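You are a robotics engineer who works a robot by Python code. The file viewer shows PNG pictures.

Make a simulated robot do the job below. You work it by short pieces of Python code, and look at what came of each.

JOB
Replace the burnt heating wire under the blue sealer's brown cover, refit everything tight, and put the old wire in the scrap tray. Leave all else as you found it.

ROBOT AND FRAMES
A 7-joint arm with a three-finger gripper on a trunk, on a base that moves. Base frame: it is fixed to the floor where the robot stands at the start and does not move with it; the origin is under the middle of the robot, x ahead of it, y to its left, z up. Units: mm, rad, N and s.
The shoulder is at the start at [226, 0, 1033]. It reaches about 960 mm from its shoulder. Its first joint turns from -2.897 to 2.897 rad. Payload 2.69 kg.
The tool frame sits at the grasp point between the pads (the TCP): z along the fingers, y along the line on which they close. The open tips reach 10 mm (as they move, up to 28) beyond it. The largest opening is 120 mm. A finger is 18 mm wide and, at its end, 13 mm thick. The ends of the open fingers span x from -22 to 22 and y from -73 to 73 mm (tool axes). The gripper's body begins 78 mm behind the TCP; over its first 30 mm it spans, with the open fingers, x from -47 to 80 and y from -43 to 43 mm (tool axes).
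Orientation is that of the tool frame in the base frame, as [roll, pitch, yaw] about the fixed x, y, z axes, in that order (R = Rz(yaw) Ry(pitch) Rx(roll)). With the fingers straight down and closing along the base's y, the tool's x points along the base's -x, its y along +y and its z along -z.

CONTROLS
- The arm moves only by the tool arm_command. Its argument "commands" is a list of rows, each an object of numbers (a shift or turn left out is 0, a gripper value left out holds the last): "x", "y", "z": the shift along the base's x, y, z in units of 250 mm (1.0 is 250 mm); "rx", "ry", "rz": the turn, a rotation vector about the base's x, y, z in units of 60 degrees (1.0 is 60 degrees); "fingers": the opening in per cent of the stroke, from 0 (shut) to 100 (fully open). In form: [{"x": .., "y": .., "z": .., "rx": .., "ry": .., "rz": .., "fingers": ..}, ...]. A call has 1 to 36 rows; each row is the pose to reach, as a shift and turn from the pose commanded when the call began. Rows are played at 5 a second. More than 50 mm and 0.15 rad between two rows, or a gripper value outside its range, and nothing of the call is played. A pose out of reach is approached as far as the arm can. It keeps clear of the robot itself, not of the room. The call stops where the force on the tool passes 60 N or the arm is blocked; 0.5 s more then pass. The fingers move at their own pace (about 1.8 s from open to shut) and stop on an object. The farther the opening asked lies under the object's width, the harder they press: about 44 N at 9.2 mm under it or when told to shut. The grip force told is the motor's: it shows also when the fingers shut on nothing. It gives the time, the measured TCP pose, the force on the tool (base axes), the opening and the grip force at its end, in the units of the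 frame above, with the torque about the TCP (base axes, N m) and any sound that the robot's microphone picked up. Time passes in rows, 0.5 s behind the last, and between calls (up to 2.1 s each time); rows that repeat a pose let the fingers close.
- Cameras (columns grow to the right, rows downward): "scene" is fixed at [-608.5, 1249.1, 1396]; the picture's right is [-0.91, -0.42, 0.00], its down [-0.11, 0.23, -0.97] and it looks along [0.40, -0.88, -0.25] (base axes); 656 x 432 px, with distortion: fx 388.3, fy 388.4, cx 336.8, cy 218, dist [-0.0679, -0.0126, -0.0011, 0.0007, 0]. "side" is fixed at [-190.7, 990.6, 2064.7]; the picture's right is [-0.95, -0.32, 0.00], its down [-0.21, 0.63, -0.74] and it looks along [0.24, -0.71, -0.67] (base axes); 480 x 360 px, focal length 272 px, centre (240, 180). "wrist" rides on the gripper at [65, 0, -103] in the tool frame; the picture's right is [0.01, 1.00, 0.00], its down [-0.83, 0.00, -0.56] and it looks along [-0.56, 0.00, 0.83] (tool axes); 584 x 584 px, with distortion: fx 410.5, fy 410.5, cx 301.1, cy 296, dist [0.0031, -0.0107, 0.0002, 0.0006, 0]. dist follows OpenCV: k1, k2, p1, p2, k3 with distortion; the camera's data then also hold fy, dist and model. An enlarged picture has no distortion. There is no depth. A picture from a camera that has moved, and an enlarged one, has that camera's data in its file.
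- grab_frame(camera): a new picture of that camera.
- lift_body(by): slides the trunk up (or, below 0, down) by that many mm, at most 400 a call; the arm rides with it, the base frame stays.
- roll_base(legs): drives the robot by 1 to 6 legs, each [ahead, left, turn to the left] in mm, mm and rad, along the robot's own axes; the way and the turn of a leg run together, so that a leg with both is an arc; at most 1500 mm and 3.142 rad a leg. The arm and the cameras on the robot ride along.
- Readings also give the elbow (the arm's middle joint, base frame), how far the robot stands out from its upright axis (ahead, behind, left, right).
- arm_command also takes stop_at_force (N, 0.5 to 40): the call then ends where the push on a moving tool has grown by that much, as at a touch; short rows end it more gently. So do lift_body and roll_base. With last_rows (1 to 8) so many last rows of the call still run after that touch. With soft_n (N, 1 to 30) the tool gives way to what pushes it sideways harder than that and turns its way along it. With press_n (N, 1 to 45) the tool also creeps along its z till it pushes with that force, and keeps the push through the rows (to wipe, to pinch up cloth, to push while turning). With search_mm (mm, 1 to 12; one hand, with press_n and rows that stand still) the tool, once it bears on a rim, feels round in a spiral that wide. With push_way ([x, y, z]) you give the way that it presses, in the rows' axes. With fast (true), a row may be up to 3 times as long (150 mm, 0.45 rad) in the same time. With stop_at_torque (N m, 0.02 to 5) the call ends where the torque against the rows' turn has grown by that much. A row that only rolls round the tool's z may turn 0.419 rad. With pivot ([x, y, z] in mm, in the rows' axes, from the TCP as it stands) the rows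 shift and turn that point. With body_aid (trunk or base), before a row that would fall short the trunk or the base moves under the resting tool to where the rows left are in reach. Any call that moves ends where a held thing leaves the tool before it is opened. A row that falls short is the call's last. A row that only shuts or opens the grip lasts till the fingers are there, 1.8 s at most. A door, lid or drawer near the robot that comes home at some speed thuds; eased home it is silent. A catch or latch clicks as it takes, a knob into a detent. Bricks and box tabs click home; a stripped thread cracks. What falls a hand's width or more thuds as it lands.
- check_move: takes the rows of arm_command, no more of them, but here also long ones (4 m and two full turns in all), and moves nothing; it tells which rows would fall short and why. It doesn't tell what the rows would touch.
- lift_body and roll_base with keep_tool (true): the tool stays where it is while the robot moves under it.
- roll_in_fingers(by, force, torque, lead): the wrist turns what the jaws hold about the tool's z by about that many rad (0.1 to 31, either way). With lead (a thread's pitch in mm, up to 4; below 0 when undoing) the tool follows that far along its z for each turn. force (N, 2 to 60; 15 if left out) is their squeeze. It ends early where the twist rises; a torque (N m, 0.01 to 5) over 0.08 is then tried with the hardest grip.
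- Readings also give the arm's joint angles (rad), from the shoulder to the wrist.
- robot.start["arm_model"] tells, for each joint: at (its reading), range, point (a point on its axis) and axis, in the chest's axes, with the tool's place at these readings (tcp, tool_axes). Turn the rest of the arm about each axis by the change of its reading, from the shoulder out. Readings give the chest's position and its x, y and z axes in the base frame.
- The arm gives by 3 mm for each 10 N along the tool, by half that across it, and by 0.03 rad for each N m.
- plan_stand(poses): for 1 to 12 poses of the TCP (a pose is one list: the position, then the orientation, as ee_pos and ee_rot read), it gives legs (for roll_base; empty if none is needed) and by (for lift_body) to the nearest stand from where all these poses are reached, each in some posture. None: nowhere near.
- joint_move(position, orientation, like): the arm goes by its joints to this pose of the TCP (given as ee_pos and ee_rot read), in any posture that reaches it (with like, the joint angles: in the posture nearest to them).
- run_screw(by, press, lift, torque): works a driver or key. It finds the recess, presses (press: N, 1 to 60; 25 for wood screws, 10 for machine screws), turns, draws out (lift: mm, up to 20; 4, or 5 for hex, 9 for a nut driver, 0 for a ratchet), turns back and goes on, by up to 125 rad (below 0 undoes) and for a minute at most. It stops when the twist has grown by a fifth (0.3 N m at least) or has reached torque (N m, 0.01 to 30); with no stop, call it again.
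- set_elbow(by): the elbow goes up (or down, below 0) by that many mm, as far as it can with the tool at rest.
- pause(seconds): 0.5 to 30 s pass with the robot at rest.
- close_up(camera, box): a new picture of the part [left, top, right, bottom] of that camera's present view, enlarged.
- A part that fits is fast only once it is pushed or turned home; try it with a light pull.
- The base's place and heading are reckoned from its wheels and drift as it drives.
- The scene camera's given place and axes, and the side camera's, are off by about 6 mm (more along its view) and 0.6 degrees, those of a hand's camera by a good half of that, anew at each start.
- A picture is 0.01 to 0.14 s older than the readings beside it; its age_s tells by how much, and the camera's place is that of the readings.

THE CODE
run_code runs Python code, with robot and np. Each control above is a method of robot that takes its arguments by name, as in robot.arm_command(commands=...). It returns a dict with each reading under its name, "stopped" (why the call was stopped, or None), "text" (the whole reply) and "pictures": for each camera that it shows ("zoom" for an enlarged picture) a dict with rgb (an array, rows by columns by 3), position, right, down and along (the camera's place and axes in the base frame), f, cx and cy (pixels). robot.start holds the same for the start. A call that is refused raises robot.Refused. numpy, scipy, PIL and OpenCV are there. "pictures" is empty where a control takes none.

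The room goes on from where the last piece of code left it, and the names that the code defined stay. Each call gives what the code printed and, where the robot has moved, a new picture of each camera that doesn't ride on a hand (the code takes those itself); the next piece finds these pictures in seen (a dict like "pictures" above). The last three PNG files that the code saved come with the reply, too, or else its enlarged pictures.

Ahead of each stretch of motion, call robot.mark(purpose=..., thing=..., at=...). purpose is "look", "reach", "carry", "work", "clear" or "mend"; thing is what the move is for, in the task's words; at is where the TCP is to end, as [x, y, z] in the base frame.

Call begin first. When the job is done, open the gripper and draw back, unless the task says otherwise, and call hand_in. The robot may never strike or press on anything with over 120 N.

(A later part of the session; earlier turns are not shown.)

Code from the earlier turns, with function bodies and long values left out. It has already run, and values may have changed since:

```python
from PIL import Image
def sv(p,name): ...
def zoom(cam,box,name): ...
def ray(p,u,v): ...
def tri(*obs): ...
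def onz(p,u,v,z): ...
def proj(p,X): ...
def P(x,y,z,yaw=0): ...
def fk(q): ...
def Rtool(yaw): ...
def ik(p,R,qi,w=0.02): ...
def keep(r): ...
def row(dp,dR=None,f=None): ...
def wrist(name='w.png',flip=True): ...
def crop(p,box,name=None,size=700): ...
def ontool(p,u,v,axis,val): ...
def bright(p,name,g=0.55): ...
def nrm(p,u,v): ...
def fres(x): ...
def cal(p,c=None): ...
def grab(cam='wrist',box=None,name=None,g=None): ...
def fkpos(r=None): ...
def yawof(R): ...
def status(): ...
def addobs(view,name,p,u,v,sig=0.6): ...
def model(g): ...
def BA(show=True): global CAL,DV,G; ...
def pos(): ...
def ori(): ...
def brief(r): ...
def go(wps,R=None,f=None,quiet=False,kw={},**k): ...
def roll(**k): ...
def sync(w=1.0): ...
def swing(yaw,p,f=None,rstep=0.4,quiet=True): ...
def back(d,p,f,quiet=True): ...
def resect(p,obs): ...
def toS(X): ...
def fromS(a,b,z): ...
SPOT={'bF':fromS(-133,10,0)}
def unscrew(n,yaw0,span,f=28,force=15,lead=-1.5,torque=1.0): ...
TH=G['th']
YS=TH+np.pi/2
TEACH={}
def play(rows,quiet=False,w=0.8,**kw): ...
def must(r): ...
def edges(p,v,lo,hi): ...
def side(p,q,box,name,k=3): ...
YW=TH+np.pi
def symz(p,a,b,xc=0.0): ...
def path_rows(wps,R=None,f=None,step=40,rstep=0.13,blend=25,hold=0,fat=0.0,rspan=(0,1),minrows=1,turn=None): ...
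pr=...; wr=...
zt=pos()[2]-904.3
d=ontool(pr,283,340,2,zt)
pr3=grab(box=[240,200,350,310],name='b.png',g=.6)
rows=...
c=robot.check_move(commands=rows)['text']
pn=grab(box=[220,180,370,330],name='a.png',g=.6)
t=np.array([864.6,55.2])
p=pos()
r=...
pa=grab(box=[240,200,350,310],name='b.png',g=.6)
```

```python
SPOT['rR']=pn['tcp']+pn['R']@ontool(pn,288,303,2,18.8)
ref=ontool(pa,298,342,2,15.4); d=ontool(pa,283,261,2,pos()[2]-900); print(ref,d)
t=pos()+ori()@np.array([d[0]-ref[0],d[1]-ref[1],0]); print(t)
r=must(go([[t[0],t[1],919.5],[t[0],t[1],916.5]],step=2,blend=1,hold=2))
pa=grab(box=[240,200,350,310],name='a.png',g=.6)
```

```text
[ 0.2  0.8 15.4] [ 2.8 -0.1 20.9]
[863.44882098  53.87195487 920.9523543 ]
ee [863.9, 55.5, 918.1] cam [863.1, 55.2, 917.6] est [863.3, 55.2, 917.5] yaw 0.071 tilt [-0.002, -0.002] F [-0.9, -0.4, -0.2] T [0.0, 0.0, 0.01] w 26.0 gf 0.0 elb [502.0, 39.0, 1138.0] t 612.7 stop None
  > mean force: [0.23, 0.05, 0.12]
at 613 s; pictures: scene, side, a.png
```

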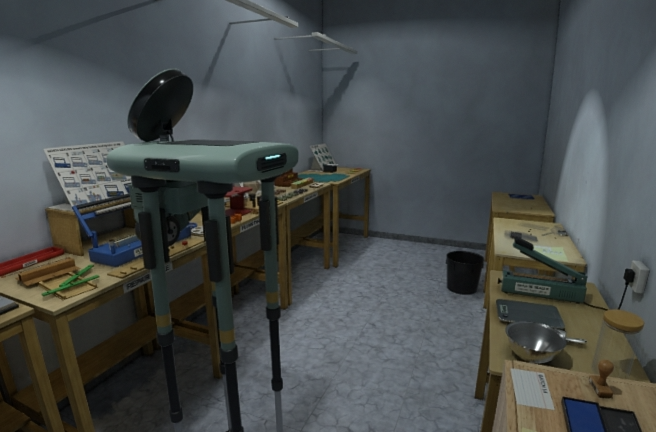

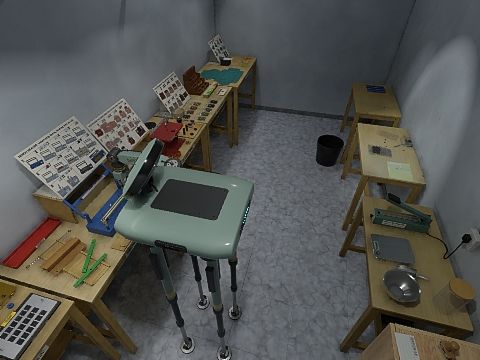

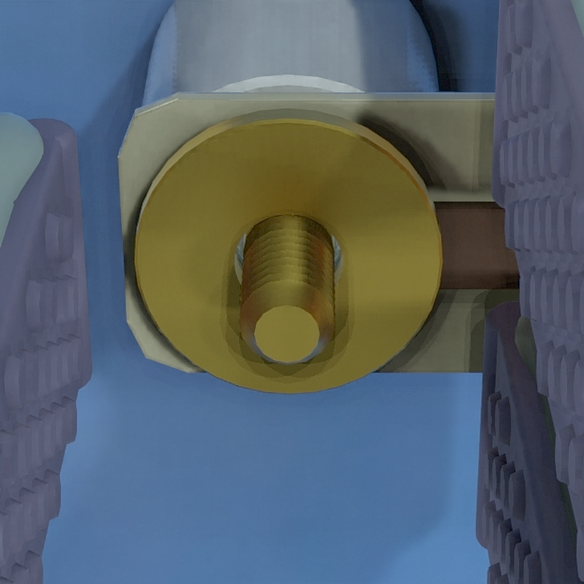

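```python
dx=ori()@np.array([-0.4,-0.7,0])
r=play([row(dx+[0,0,-1]),row(dx+[0,0,-2]),row(dx+[0,0,-2.7]),row(dx+[0,0,-2.7]),row(dx+[0,0,-2.7]),row(dx+[0,0,-2.7])])
pa=grab(box=[240,200,350,310],name='a.png',g=.6)
```

```text
ee [862.7, 53.2, 916.5] cam [862.2, 54.9, 914.9] est [863.0, 54.4, 915.5] yaw 0.072 tilt [-0.002, -0.002] F [-0.5, -0.1, 2.4] T [0.09, -0.01, 0.0] w 26.0 gf 0.1 elb [502.0, 38.0, 1134.0] t 614.0 stop None
  > mean force: [-0.02, 0.13, 2.62]
at 614 s; pictures: scene, side, a.png
```

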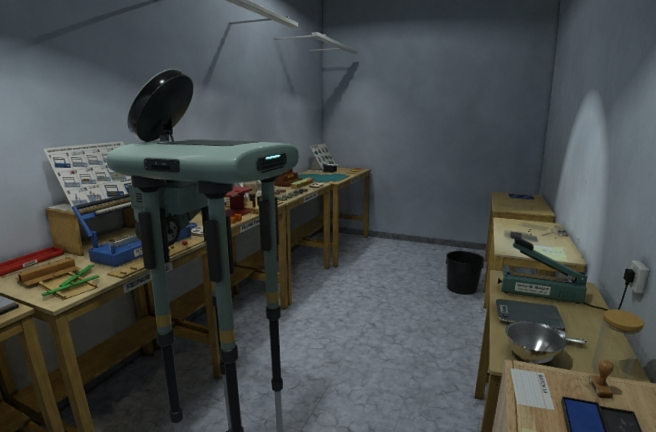

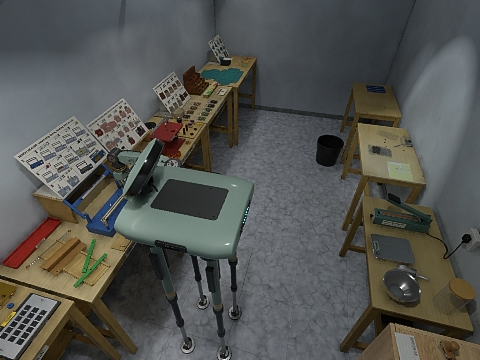

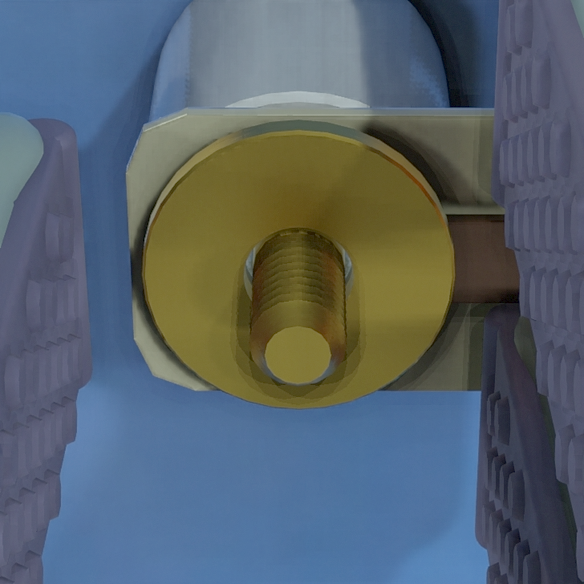

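```python
r=play([row([0,0,0.4]),row([0,0,0.4],f=11.2),row([0,0,0.4],f=11.2),row([0,0,0.4],f=11.2)])
TEACH['wR']=(pos(),ori())
dx=ori()@np.array([-0.4,0,0])
r=must(play([row(dx+[0,0,1.5]),row(dx+[0,0,3]),row(dx+[0,0,4.5]),row(dx+[0,0,4.5])]))
pb=grab(box=[240,200,350,310],name='b.png',g=.6)
```

```text
ee [862.6, 53.2, 916.4] cam [862.1, 54.8, 914.9] est [862.6, 54.4, 915.6] yaw 0.071 tilt [-0.003, -0.001] F [0.7, 0.5, 0.5] T [-0.01, -0.01, -0.02] w 18.6 gf 21.2 elb [505.0, 38.0, 1134.0] t 615.3 stop None
  > mean force: [0.16, 0.02, -0.11]
ee [863.9, 53.3, 920.8] cam [865.7, 52.7, 919.8] est [864.1, 53.6, 920.2] yaw 0.071 tilt [-0.004, -0.001] F [0.4, 0.5, 0.4] T [-0.01, -0.01, -0.01] w 18.6 gf 20.8 elb [505.0, 39.0, 1131.0] t 616.2 stop None
at 616 s; pictures: scene, side, b.png
```

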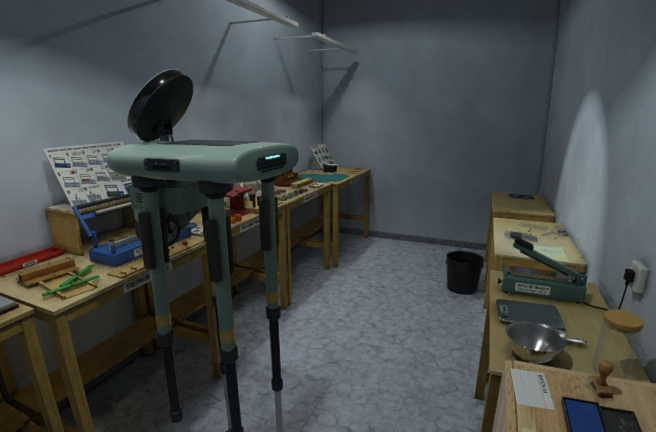

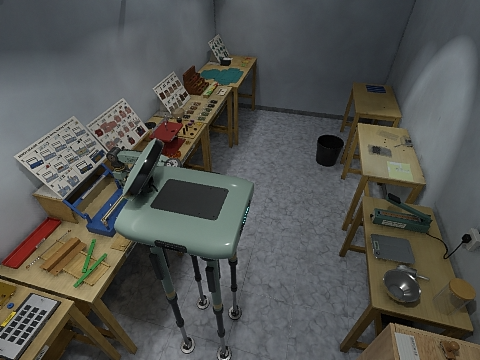

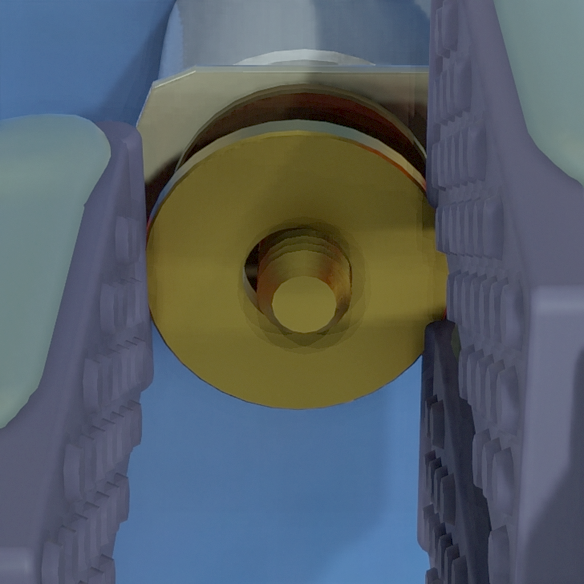

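```python
gr=fromS(-48.8,-160.6,913)
robot.mark(purpose='carry',thing='right washer to the top of the grey post',at=[*gr[:2].round(0),939])
p=pos()+ori()@np.array([0.1,0.3,0])
r=must(go([[p[0],p[1],930]],step=3,quiet=True))
r=must(go([[p[0],p[1],949],[gr[0],gr[1],951]],step=12,blend=10,hold=1))
pb=grab(box=[230,180,360,310],name='b.png',g=.6)
```

```text
ee [817.3, 15.3, 951.4] cam [816.3, 15.2, 951.6] est [817.0, 15.9, 951.2] yaw 0.072 tilt [-0.003, -0.001] F [0.4, 0.1, -0.2] T [-0.02, -0.04, 0.01] w 18.6 gf 20.4 elb [459.0, 38.0, 1146.0] t 619.5 stop None
at 620 s; pictures: scene, side, b.png
```

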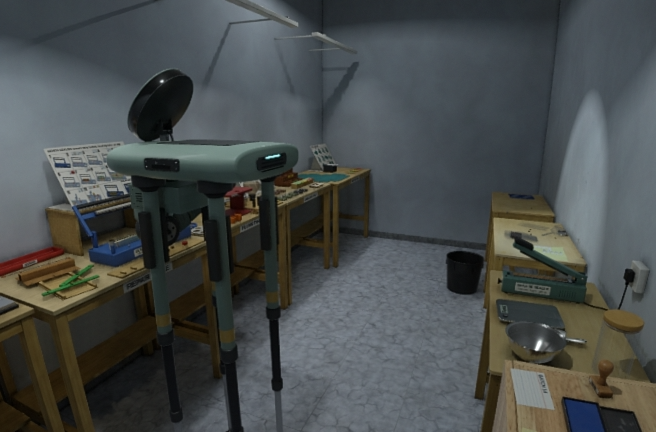

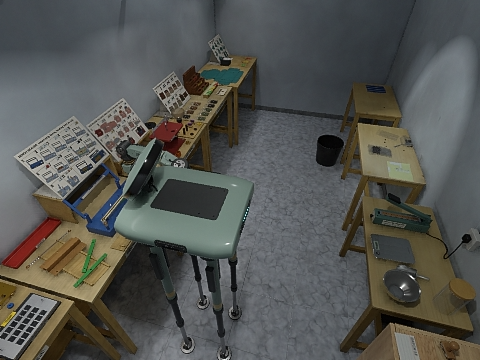

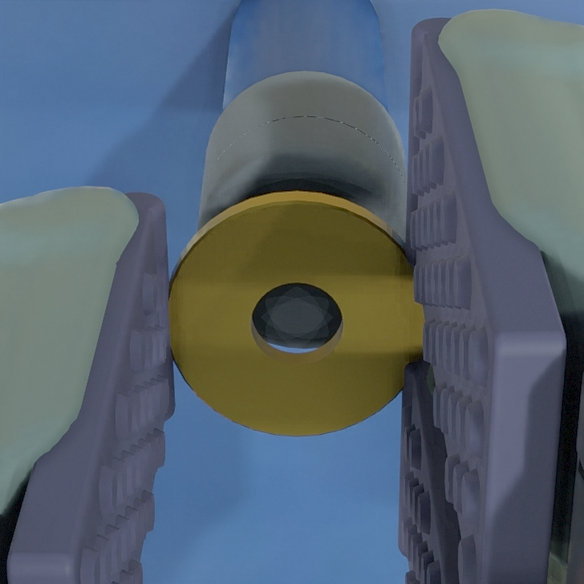

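```python
zt=pos()[2]-913
a=ontool(pb,303,347,2,zt); cy=ontool(pb,303,235,2,zt)[1]; cx=a[0]+8.3; w_=ontool(pb,297,323,2,24.7); print('cap',cx,cy,w_)
t=pos()+ori()@np.array([cx-w_[0],cy-w_[1],0]); print(t)
r=go([[t[0],t[1],946],[t[0],t[1],935]],step=2,blend=2,kw=dict(stop_at_force=2.0))
assert r['stopped'] and 'force' in r['stopped'] and abs(pos()[2]-939.5)<2
robot.mark(purpose='clear',thing='right washer',at=pos().round(0).tolist())
SPOT['wR_tcp']=(pos(),ori())
r=play([row([0,0,0],f=22)],quiet=True)
pwr=grab(box=[230,180,360,310],name='a.png',g=.6)
t=fromS(0,0,0); p=pos()
robot.mark(purpose='reach',thing='burnt wire',at=[*t[:2].round(0),915])
r=must(go([[p[0],p[1],960],[t[0],t[1]-20,955],[t[0],t[1],940],[t[0],t[1],924]],Rtool(YS),f=11,fat=0.3,rstep=0.145,rspan=(0.08,0.95),hold=1,blend=12))
wq=grab(name='b.png',g=.7)
pq=grab(box=[240,190,350,300],name='c.png',g=.6)
```

```text
cap -1.299999999999999 1.2 [-0.2  0.8 24.7]
[818.09900044  16.34664159 951.22642053]
ee [817.4, 16.9, 940.9] cam [818.7, 16.9, 940.8] est [818.1, 17.0, 940.5] yaw 0.071 tilt [-0.003, -0.001] F [0.0, 0.2, 0.0] T [0.01, -0.01, -0.01] w 18.6 gf 20.7 elb [461.0, 38.0, 1140.0] t 621.8 stop stopped in row 9: the force on the tool changed by as much as was asked; the commanded pose now lies on the row's line, as far along as the tool got
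  > stopped in row 9: the force on the tool changed by as much as was asked; the commanded pose now lies on the row's line, as far along as the tool got
ee [855.1, 180.3, 925.0] cam [855.6, 181.7, 925.5] est [855.8, 180.8, 924.7] yaw 1.631 tilt [-0.0, -0.003] F [-0.8, -0.4, 0.6] T [0.0, -0.03, 0.02] w 12.7 gf 0.1 elb [532.0, 29.0, 1097.0] t 626.1 stop None
at 626 s; pictures: scene, side, a.png, b.png, c.png
```

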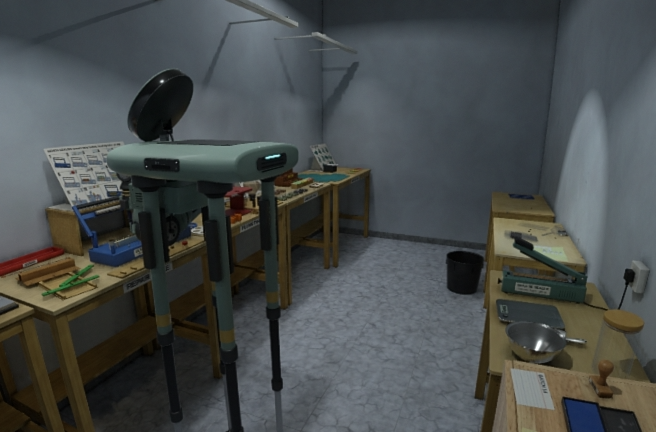

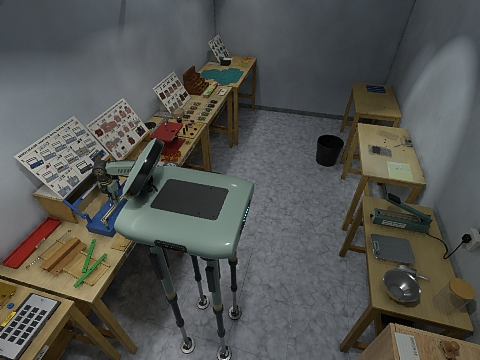

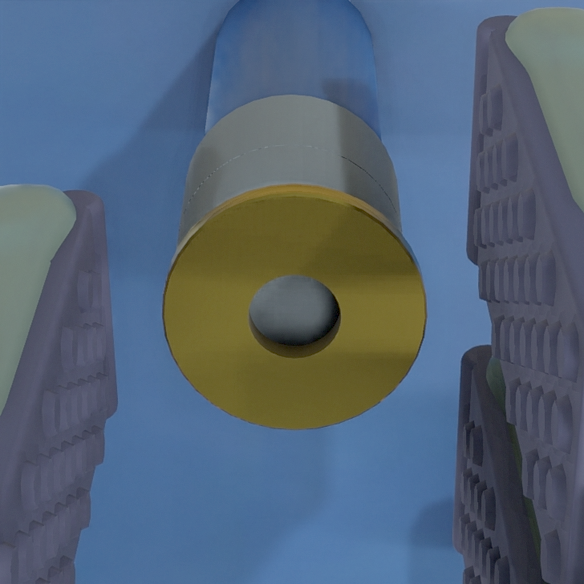

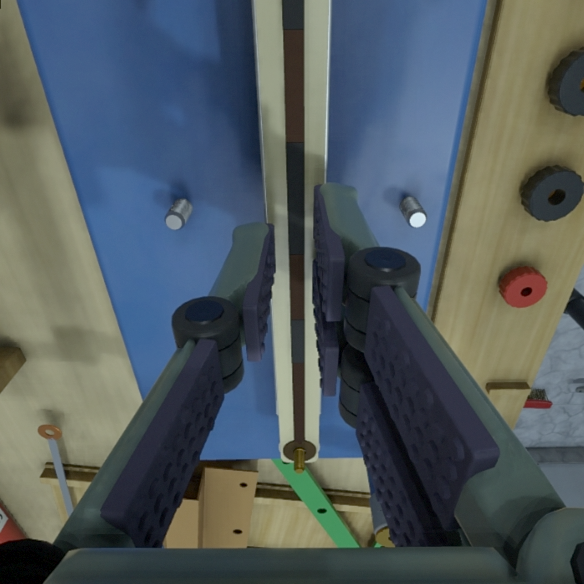

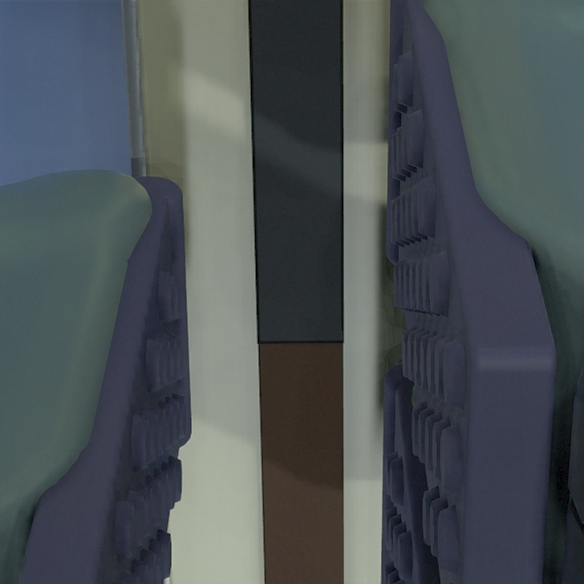

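```python
print('single tip',symz(pq,(180,183),(191,440)))
zt=pos()[2]-888.8
E=[ontool(pq,*uv,2,zt) for uv in [(249,0),(342,0),(265,583),(344,583)]]; print(E)
sb=ontool(wq,173,220,2,pos()[2]-876); sf=ontool(wq,417,217,2,pos()[2]-876); sl=ontool(wq,300,469,2,pos()[2]-900); print(sb,sf,sl, ontool(wq,293,0,2,zt))
dy=np.mean([e[1] for e in E]); dxx=(sb[0]+sf[0])/2
t=pos()+ori()@np.array([dxx,dy-0.1,0]); print(t)
r=must(go([[t[0],t[1],920],[t[0],t[1],916.5]],Rtool(YS),step=2.5,blend=1,f=8,hold=2))
pq2=grab(box=[240,200,350,310],name='a.png',g=.6)
```

```text
single tip (26.09, np.float64(18.4))
[array([17.3, -2.2, 35.9]), array([17.3,  3.7, 35.9]), array([-27.5,  -1.9,  35.9]), array([-27.5,   4. ,  35.9])]
[  1.1 -46.5  48.7] [ 2.  47.1 48.7] [-123.3    1.9   24.7] [69.3  0.3 35.9]
[855.11417455 179.22683339 924.73223149]
ee [856.4, 178.8, 915.0] cam [856.5, 178.2, 916.0] est [856.1, 178.6, 915.7] yaw 1.636 tilt [-0.003, 0.003] F [-0.1, -0.4, 0.4] T [0.0, -0.04, -0.02] w 9.6 gf 0.0 elb [531.0, 30.0, 1092.0] t 627.6 stop None
  > mean force: [-0.38, -0.4, 0.01]
at 628 s; pictures: scene, side, a.png
```

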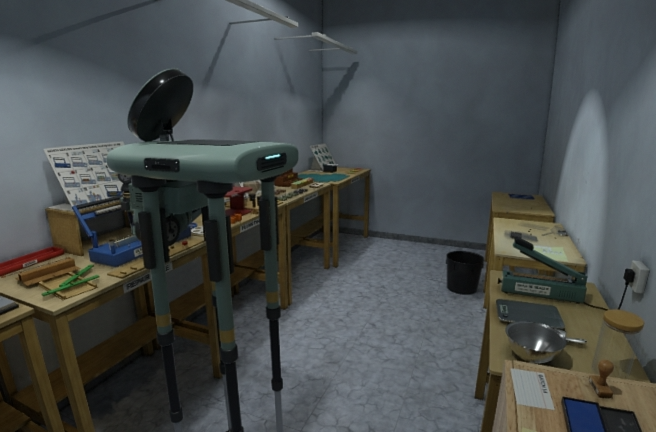

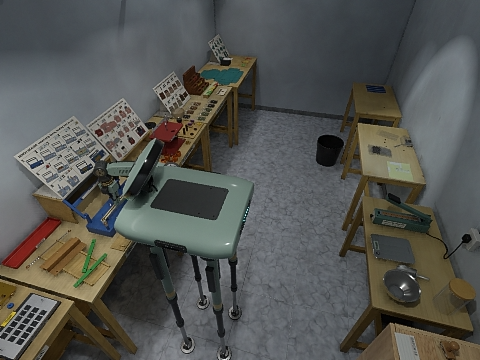

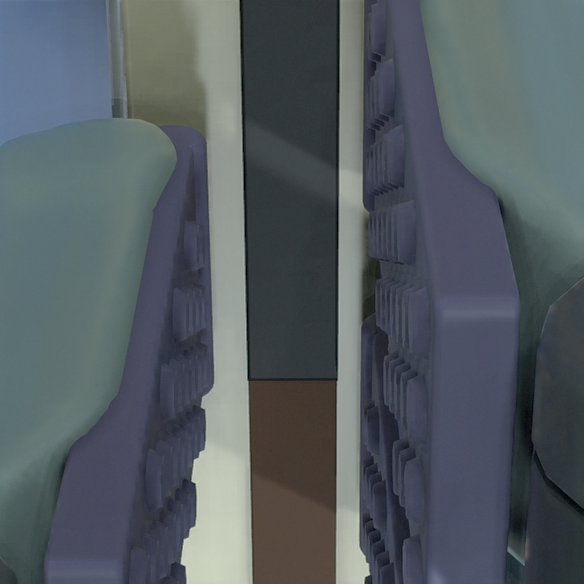

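```python
dx=ori()@np.array([0,0.3,0])
r=play([row(dx+[0,0,-1.2]),row(dx+[0,0,-2.2]),row(dx+[0,0,-2.9]),row(dx+[0,0,-2.9]),row(dx+[0,0,-2.9]),row(dx+[0,0,-2.9])])
pq3=grab(box=[240,200,350,310],name='a.png',g=.6)
fz=r['mean force'][2]
if 2<fz<8:
    r=play([row([0,0,0],f=1.7),row([0,0,0],f=1.7),row([0,0,0],f=1.7)])
    TEACH['wire']=(pos(),ori())
    pq4=grab(box=[240,200,350,310],name='b.png',g=.6); pq4e=grab(box=[255,440,345,530])
    r=play([row([0,0,1.5]),row([0,0,3]),row([0,0,4.5]),row([0,0,4.5]),row([0,0,4.5])])
    pq5=grab(box=[240,200,350,310],name='c.png',g=.6); pq5e=grab(box=[255,440,345,530])
    Image.fromarray(np.concatenate([((p['rgb']/255.)**.6*255).astype(np.uint8) for p in (pq4e,pq5e)],1)).save('a.png')
```

```text
ee [856.6, 177.4, 914.5] cam [856.1, 178.0, 914.1] est [856.1, 178.2, 913.9] yaw 1.637 tilt [-0.003, 0.003] F [-0.4, 0.3, 3.2] T [-0.06, 0.0, -0.02] w 9.6 gf 0.0 elb [533.0, 28.0, 1093.0] t 628.9 stop None
  > mean force: [0.02, -0.41, 2.13]
ee [856.3, 177.6, 914.0] cam [855.8, 178.1, 913.7] est [855.9, 178.1, 913.8] yaw 1.638 tilt [-0.004, 0.003] F [0.6, -0.3, 2.8] T [-0.02, 0.0, -0.01] w 0.0 gf 38.1 elb [533.0, 28.0, 1093.0] t 630.5 stop None
  > mean force: [-0.07, -0.39, 2.15]
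ee [855.0, 178.2, 914.6] cam [855.6, 178.8, 915.3] est [855.2, 178.5, 915.1] yaw 1.637 tilt [-0.003, 0.002] F [1.0, 1.3, -1.0] T [0.01, -0.01, 0.0] w 0.0 gf 35.4 elb [530.0, 30.0, 1095.0] t 631.5 stop stopped in row 3: the held thing left the tool; the commanded pose is now the measured one
  > stopped in row 3: the held thing left the tool; the commanded pose is now the measured one
at 632 s; pictures: scene, side, b.png, c.png, a.png
```

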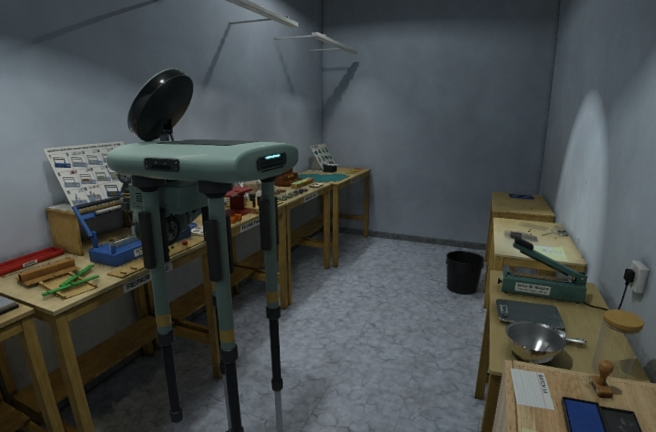

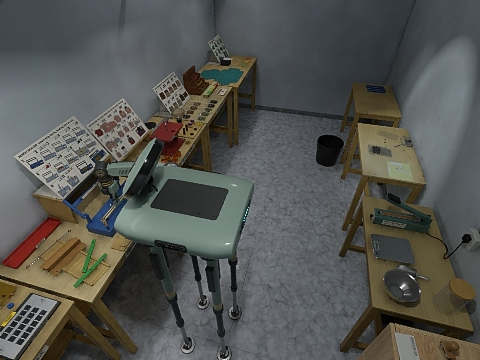

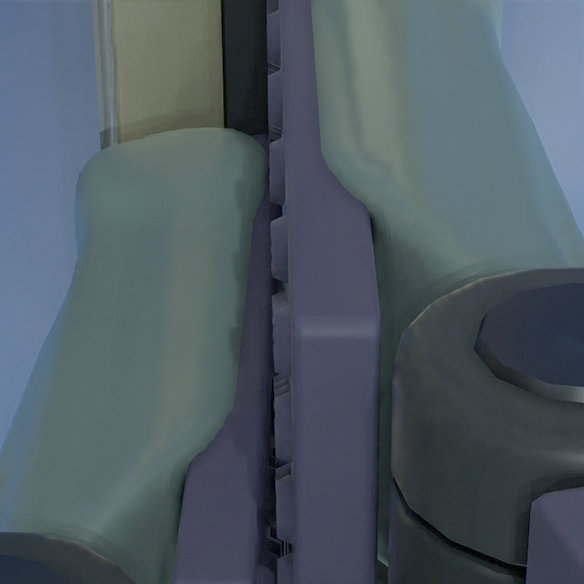

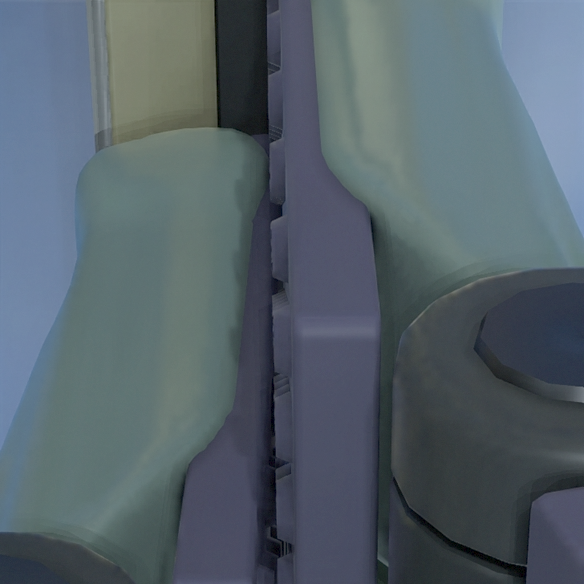

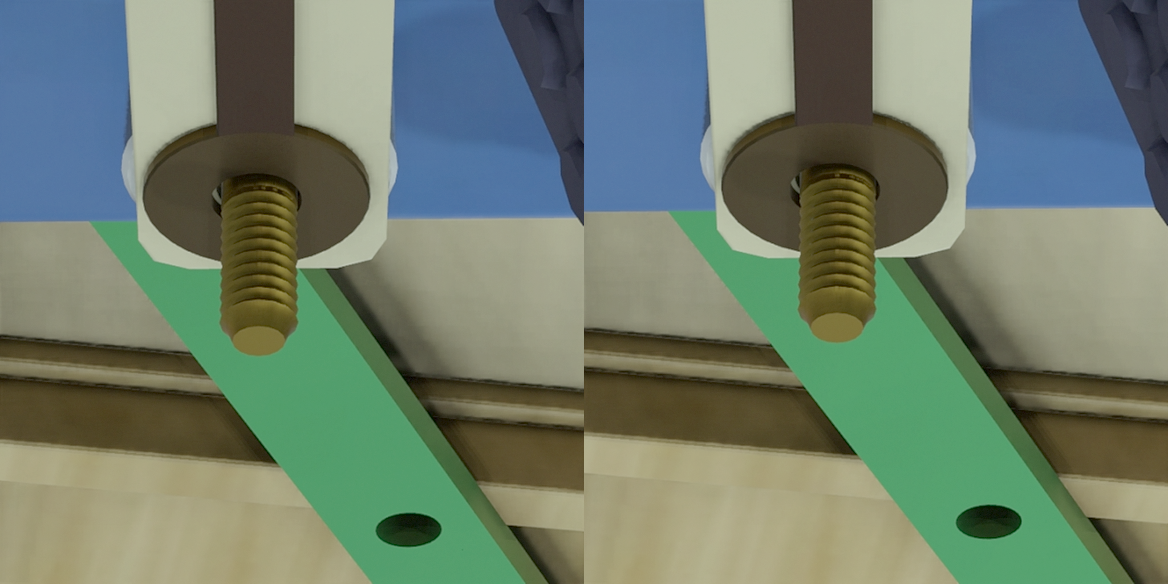

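```python
robot.mark(purpose='mend',thing='burnt wire: regrip gently',at=[856,178,914])
r=play([row([0,0,2.5]),row([0,0,2.5],f=3.0),row([0,0,2.5],f=3.0)])
pq6=grab(box=[240,200,350,310],name='a.png',g=.6)
```

```text
ee [854.9, 177.6, 918.9] cam [854.5, 178.8, 916.4] est [855.0, 178.2, 918.0] yaw 1.638 tilt [-0.004, 0.003] F [0.3, 0.1, 0.7] T [0.0, -0.01, 0.02] w 3.8 gf 0.0 elb [529.0, 28.0, 1094.0] t 632.4 stop None
  > mean force: [-0.17, 0.26, -0.52]
at 632 s; pictures: scene, side, a.png
```

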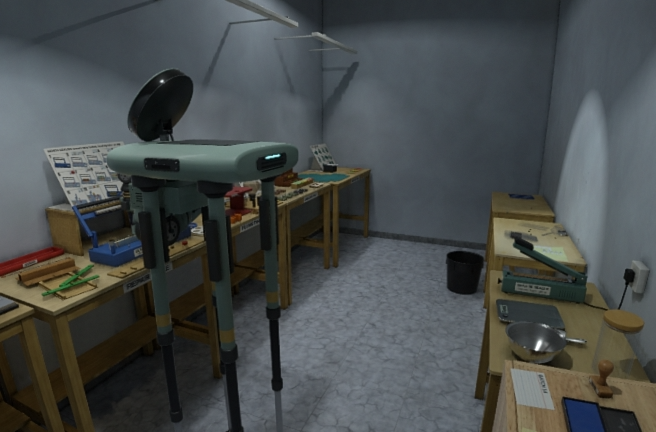

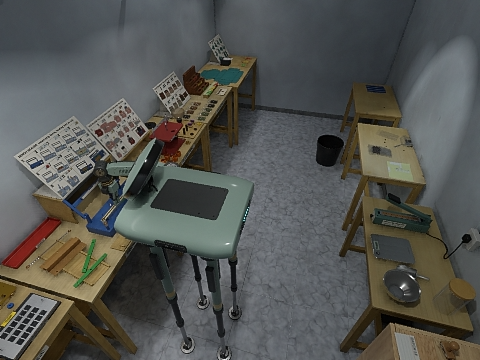

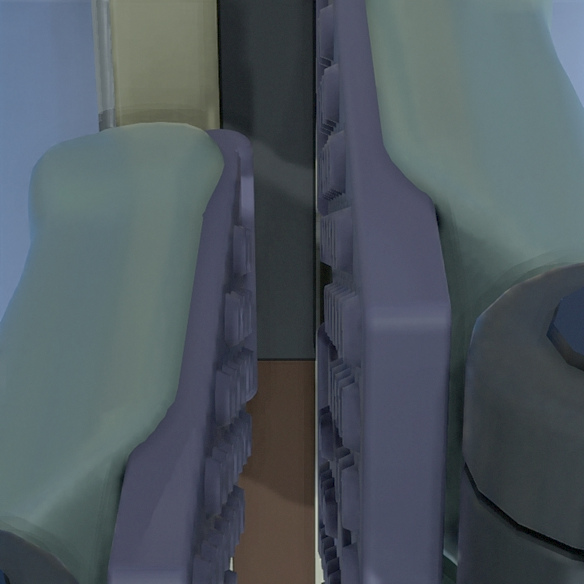

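```python
dx=ori()@np.array([0,-1.2,0])
r=must(play([row(dx*.5,f=8),row(dx+[0,0,-0.5],f=8),row(dx+[0,0,-2.2]),row(dx+[0,0,-2.2])]))
pq7=grab(box=[240,200,350,310],name='a.png',g=.6)
```

```text
ee [857.2, 178.1, 914.6] cam [857.0, 178.7, 914.5] est [856.8, 178.4, 915.4] yaw 1.637 tilt [-0.003, 0.002] F [-0.5, 0.7, 0.4] T [0.01, 0.0, -0.03] w 9.8 gf 0.1 elb [532.0, 31.0, 1095.0] t 633.6 stop None
at 634 s; pictures: scene, side, a.png
```

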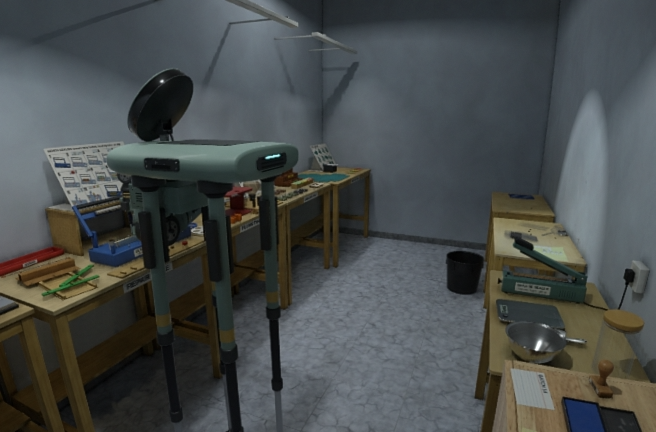

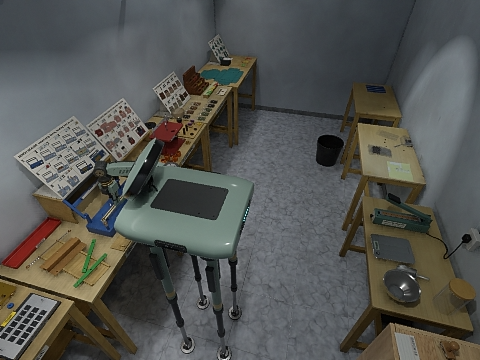

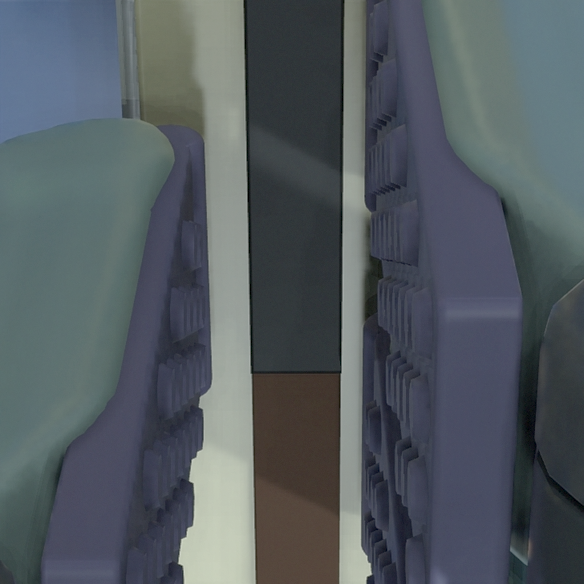

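```python
dx=ori()@np.array([0,0.45,0])
r=play([row(dx+[0,0,-0.5]),row(dx+[0,0,-1.7]),row(dx+[0,0,-2.8]),row(dx+[0,0,-2.8]),row(dx+[0,0,-2.8])])
pq3=grab(box=[240,200,350,310],name='a.png',g=.6)
fz=r['mean force'][2]
if 2<fz<10:
    r=play([row([0,0,0],f=3),row([0,0,0],f=3),row([0,0,0],f=3)])
    TEACH['wire']=(pos(),ori())
    pq4=grab(box=[240,200,350,310],name='b.png',g=.6); pq4e=grab(box=[255,440,345,530])
```

```text
ee [856.4, 177.9, 913.3] cam [856.5, 178.4, 914.4] est [856.5, 178.2, 914.2] yaw 1.637 tilt [-0.002, 0.002] F [0.0, -0.7, 4.3] T [-0.05, 0.0, 0.02] w 9.8 gf 0.1 elb [532.0, 29.0, 1092.0] t 634.7 stop None
  > mean force: [-0.4, -0.6, 4.48]
ee [856.1, 178.1, 912.9] cam [856.3, 178.5, 913.9] est [856.1, 178.1, 914.0] yaw 1.637 tilt [-0.002, 0.001] F [-0.7, 0.0, 3.8] T [-0.06, 0.02, 0.05] w 0.3 gf 8.3 elb [532.0, 29.0, 1092.0] t 635.9 stop None
  > mean force: [-0.56, -0.09, 4.12]
at 636 s; pictures: scene, side, a.png, b.png
```

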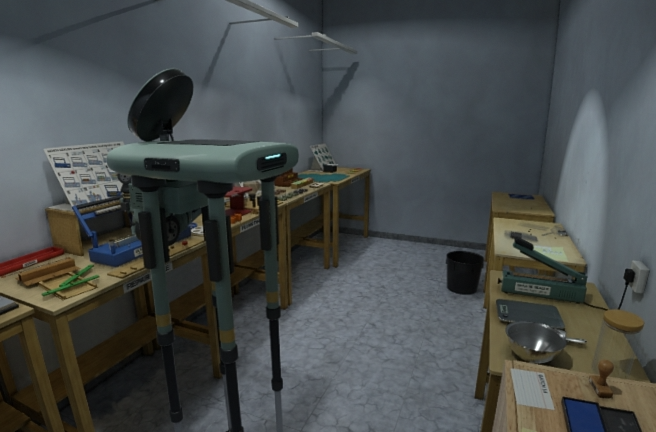

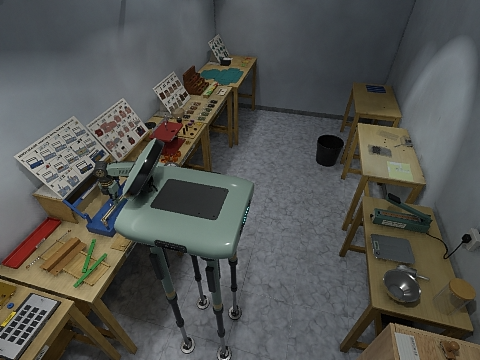

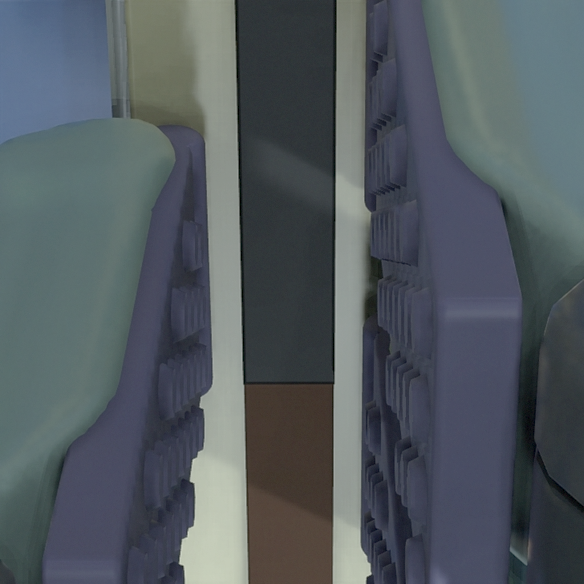

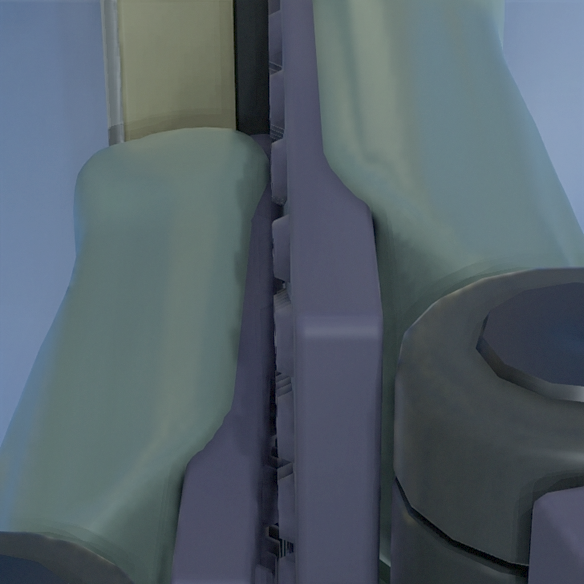

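```python
r=keep(robot.pause(seconds=0.5)); print(r['gripper_width'],r['gripper_force'],r['mean force'])
pq4e=grab(box=[255,440,345,530],name='a.png',g=.6)
s1=grab('scene',[108,228,148,255],'b.png',.6)
wq2=grab(name='c.png',g=.7)
```

```text
0.3 8.1 [-0.38, -0.32, 3.71]
at 636 s; pictures: scene, side, a.png, b.png, c.png
```

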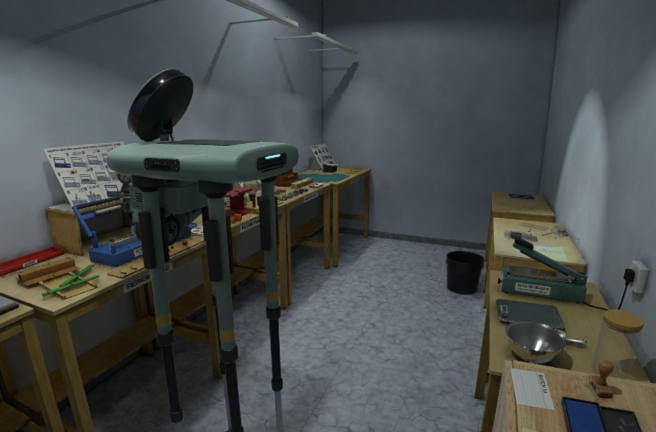

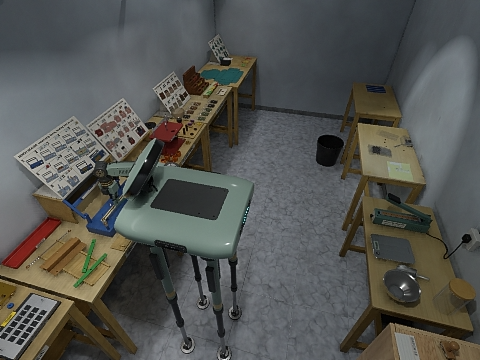

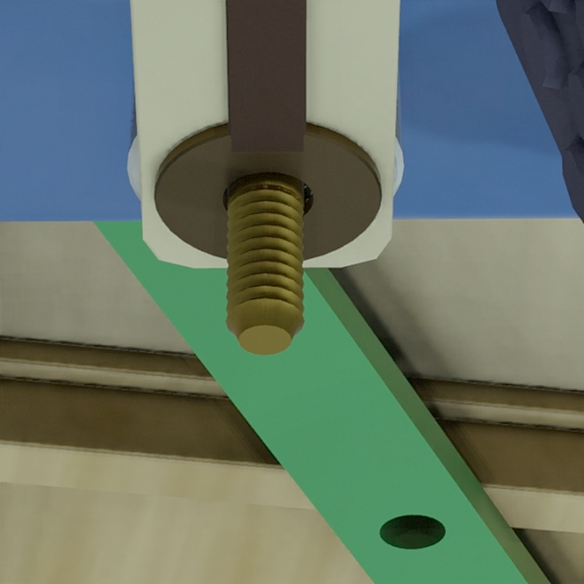

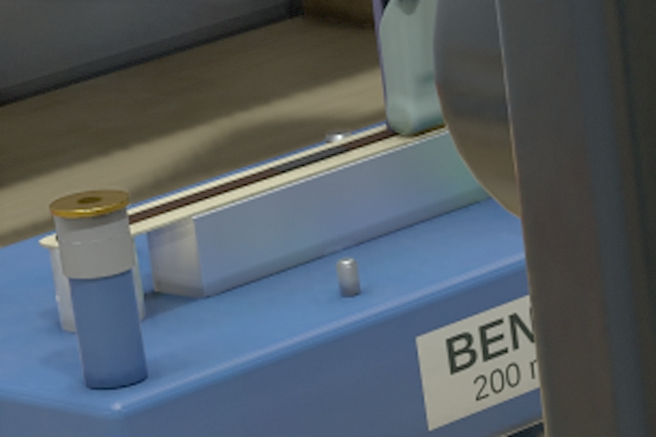

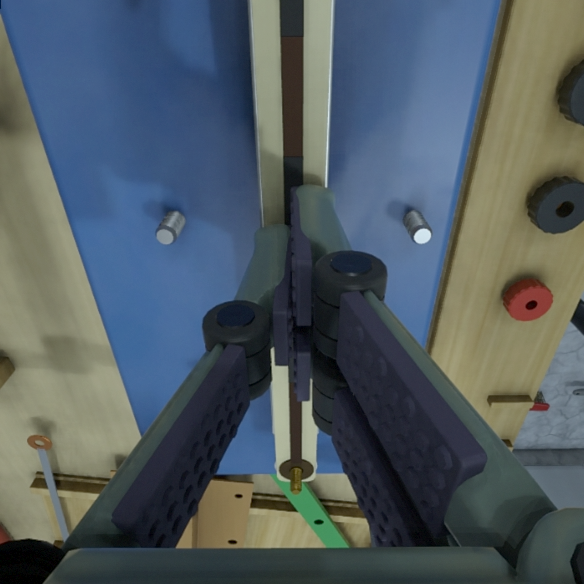

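```python
robot.mark(purpose='mend',thing='burnt wire: lift its left eye first',at=[848,305,915])
t=np.array([847.9,305.0]); p=pos()
r=must(go([[p[0],p[1],940],[t[0],t[1]-12,942],[t[0],t[1],932],[t[0],t[1],920]],Rtool(YW),f=18.5,fat=0.08,step=20,rstep=0.145,rspan=(0.1,0.85),hold=1,blend=10,turn=1))
pa=grab(box=[240,200,350,310],name='a.png',g=.6)
```

```text
ee [851.2, 305.6, 919.0] cam [850.4, 307.5, 917.4] est [849.9, 306.5, 918.6] yaw -3.075 tilt [-0.001, -0.002] F [0.2, -0.7, 0.2] T [0.0, 0.01, -0.01] w 22.5 gf 0.1 elb [603.0, 51.0, 1093.0] t 640.5 stop None
at 641 s; pictures: scene, side, a.png
```

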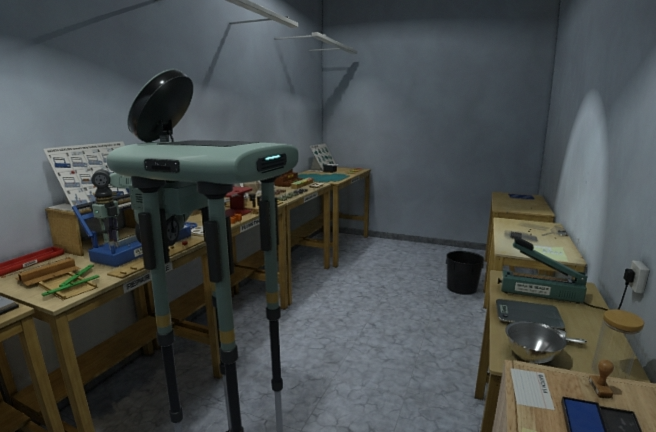

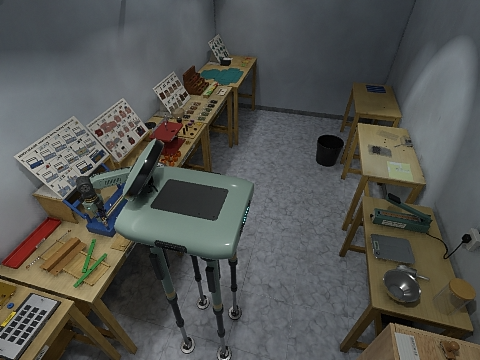

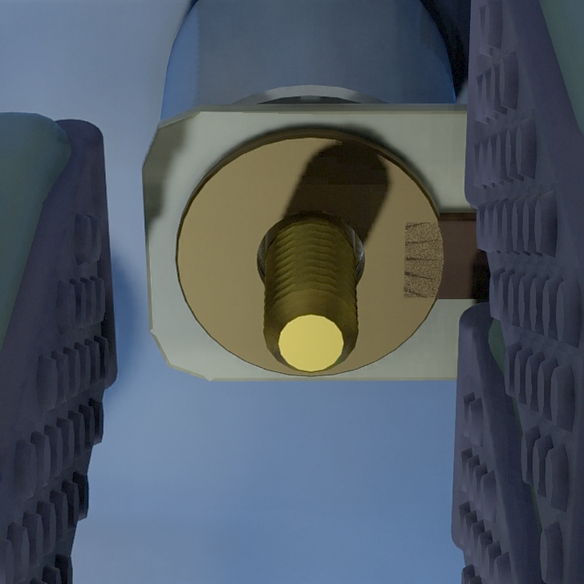

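```python
dx=ori()@np.array([-1.6,0.8,0])
r=play([row(dx*.6),row(dx+[0,0,-0.6]),row(dx+[0,0,-1.8]),row(dx+[0,0,-1.8])])
pa=grab(box=[240,200,350,310],name='a.png',g=.6)
```

```text
ee [847.4, 303.1, 916.0] cam [846.6, 304.7, 915.9] est [847.3, 304.4, 916.0] yaw -3.075 tilt [-0.001, -0.003] F [0.0, 0.7, -0.4] T [0.04, 0.02, 0.0] w 22.5 gf 0.1 elb [598.0, 47.0, 1090.0] t 641.4 stop None
at 641 s; pictures: scene, side, a.png
```

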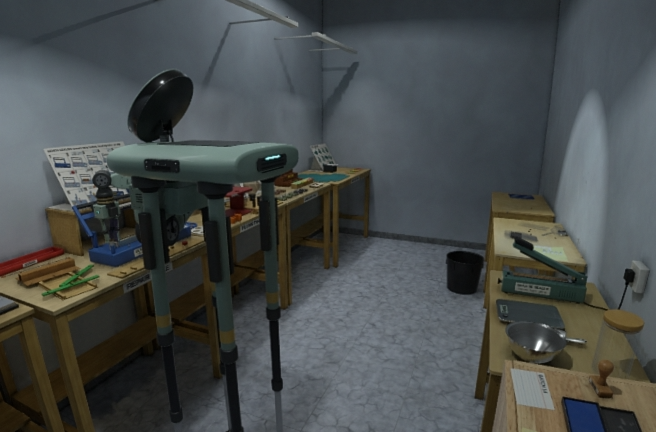

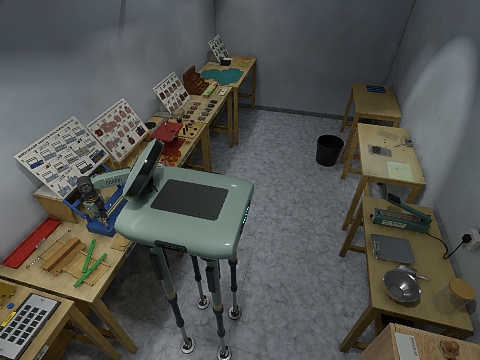

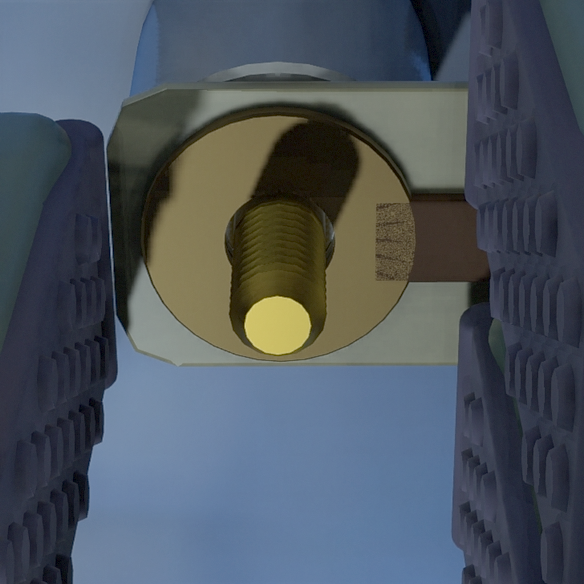

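```python
dx=ori()@np.array([1.0,-1.1,0])
r=play([row(dx),row(dx),row(dx+[0,0,-0.8]),row(dx+[0,0,-1.5]),row(dx+[0,0,-1.5]),row(dx+[0,0,-1.5])])
pa=grab(box=[240,200,350,310],name='a.png',g=.6)
```

```text
ee [848.2, 306.6, 915.1] cam [847.0, 306.1, 915.2] est [847.6, 306.4, 914.9] yaw -3.075 tilt [-0.002, -0.002] F [-0.8, -0.5, -0.3] T [-0.01, 0.0, 0.02] w 22.5 gf 0.1 elb [599.0, 48.0, 1090.0] t 642.7 stop None
  > mean force: [-0.12, 0.08, 0.1]
at 643 s; pictures: scene, side, a.png
```

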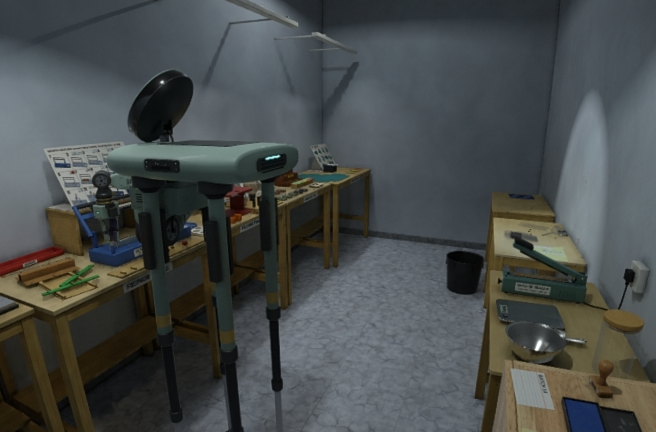

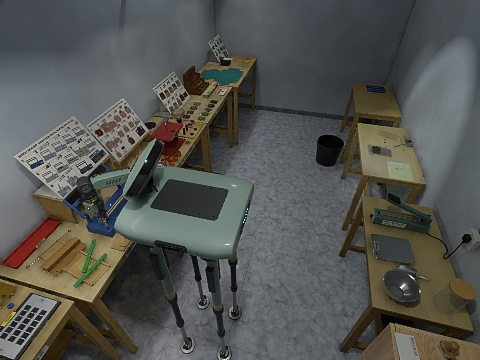

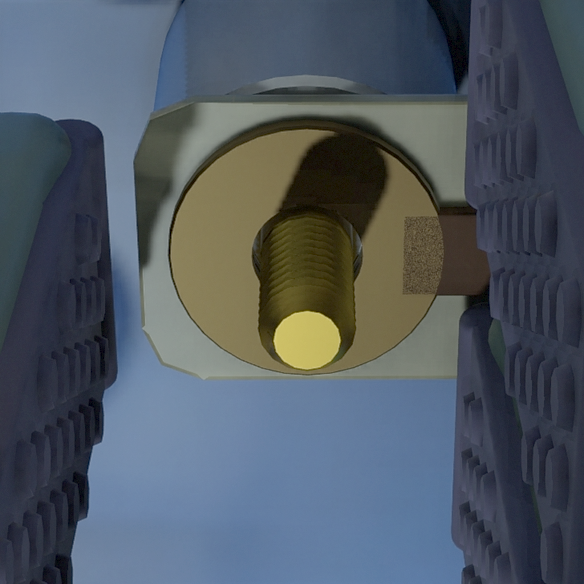

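```python
dx=ori()@np.array([0.15,0.3,0])
r=play([row(dx+[0,0,-0.5]),row(dx+[0,0,-1.0]),row(dx+[0,0,-1.0]),row(dx+[0,0,-1.0]),row(dx+[0,0,-1.0])])
pa=grab(box=[240,200,350,310],name='a.png',g=.6)
fz=r['mean force'][2]
if 1.5<fz<6:
    r=play([row([0,0,0],f=11.3),row([0,0,0],f=11.3),row([0,0,0],f=11.3)])
    pb=grab(box=[240,200,350,310],name='b.png',g=.6)
```

```text
ee [848.3, 304.4, 915.4] cam [847.2, 305.4, 914.9] est [847.6, 305.5, 914.6] yaw -3.075 tilt [-0.0, -0.004] F [-0.2, 0.6, 5.7] T [-0.07, -0.03, 0.0] w 22.5 gf 0.0 elb [597.0, 51.0, 1092.0] t 643.8 stop None
  > mean force: [0.32, 0.3, 4.81]
ee [848.2, 304.3, 915.6] cam [846.9, 305.1, 915.6] est [847.5, 305.4, 915.2] yaw -3.075 tilt [0.001, -0.005] F [-1.0, -0.4, 3.4] T [-0.02, -0.02, -0.01] w 13.3 gf 0.0 elb [597.0, 51.0, 1092.0] t 644.8 stop None
  > mean force: [-0.12, -0.12, 3.43]
at 645 s; pictures: scene, side, a.png, b.png
```

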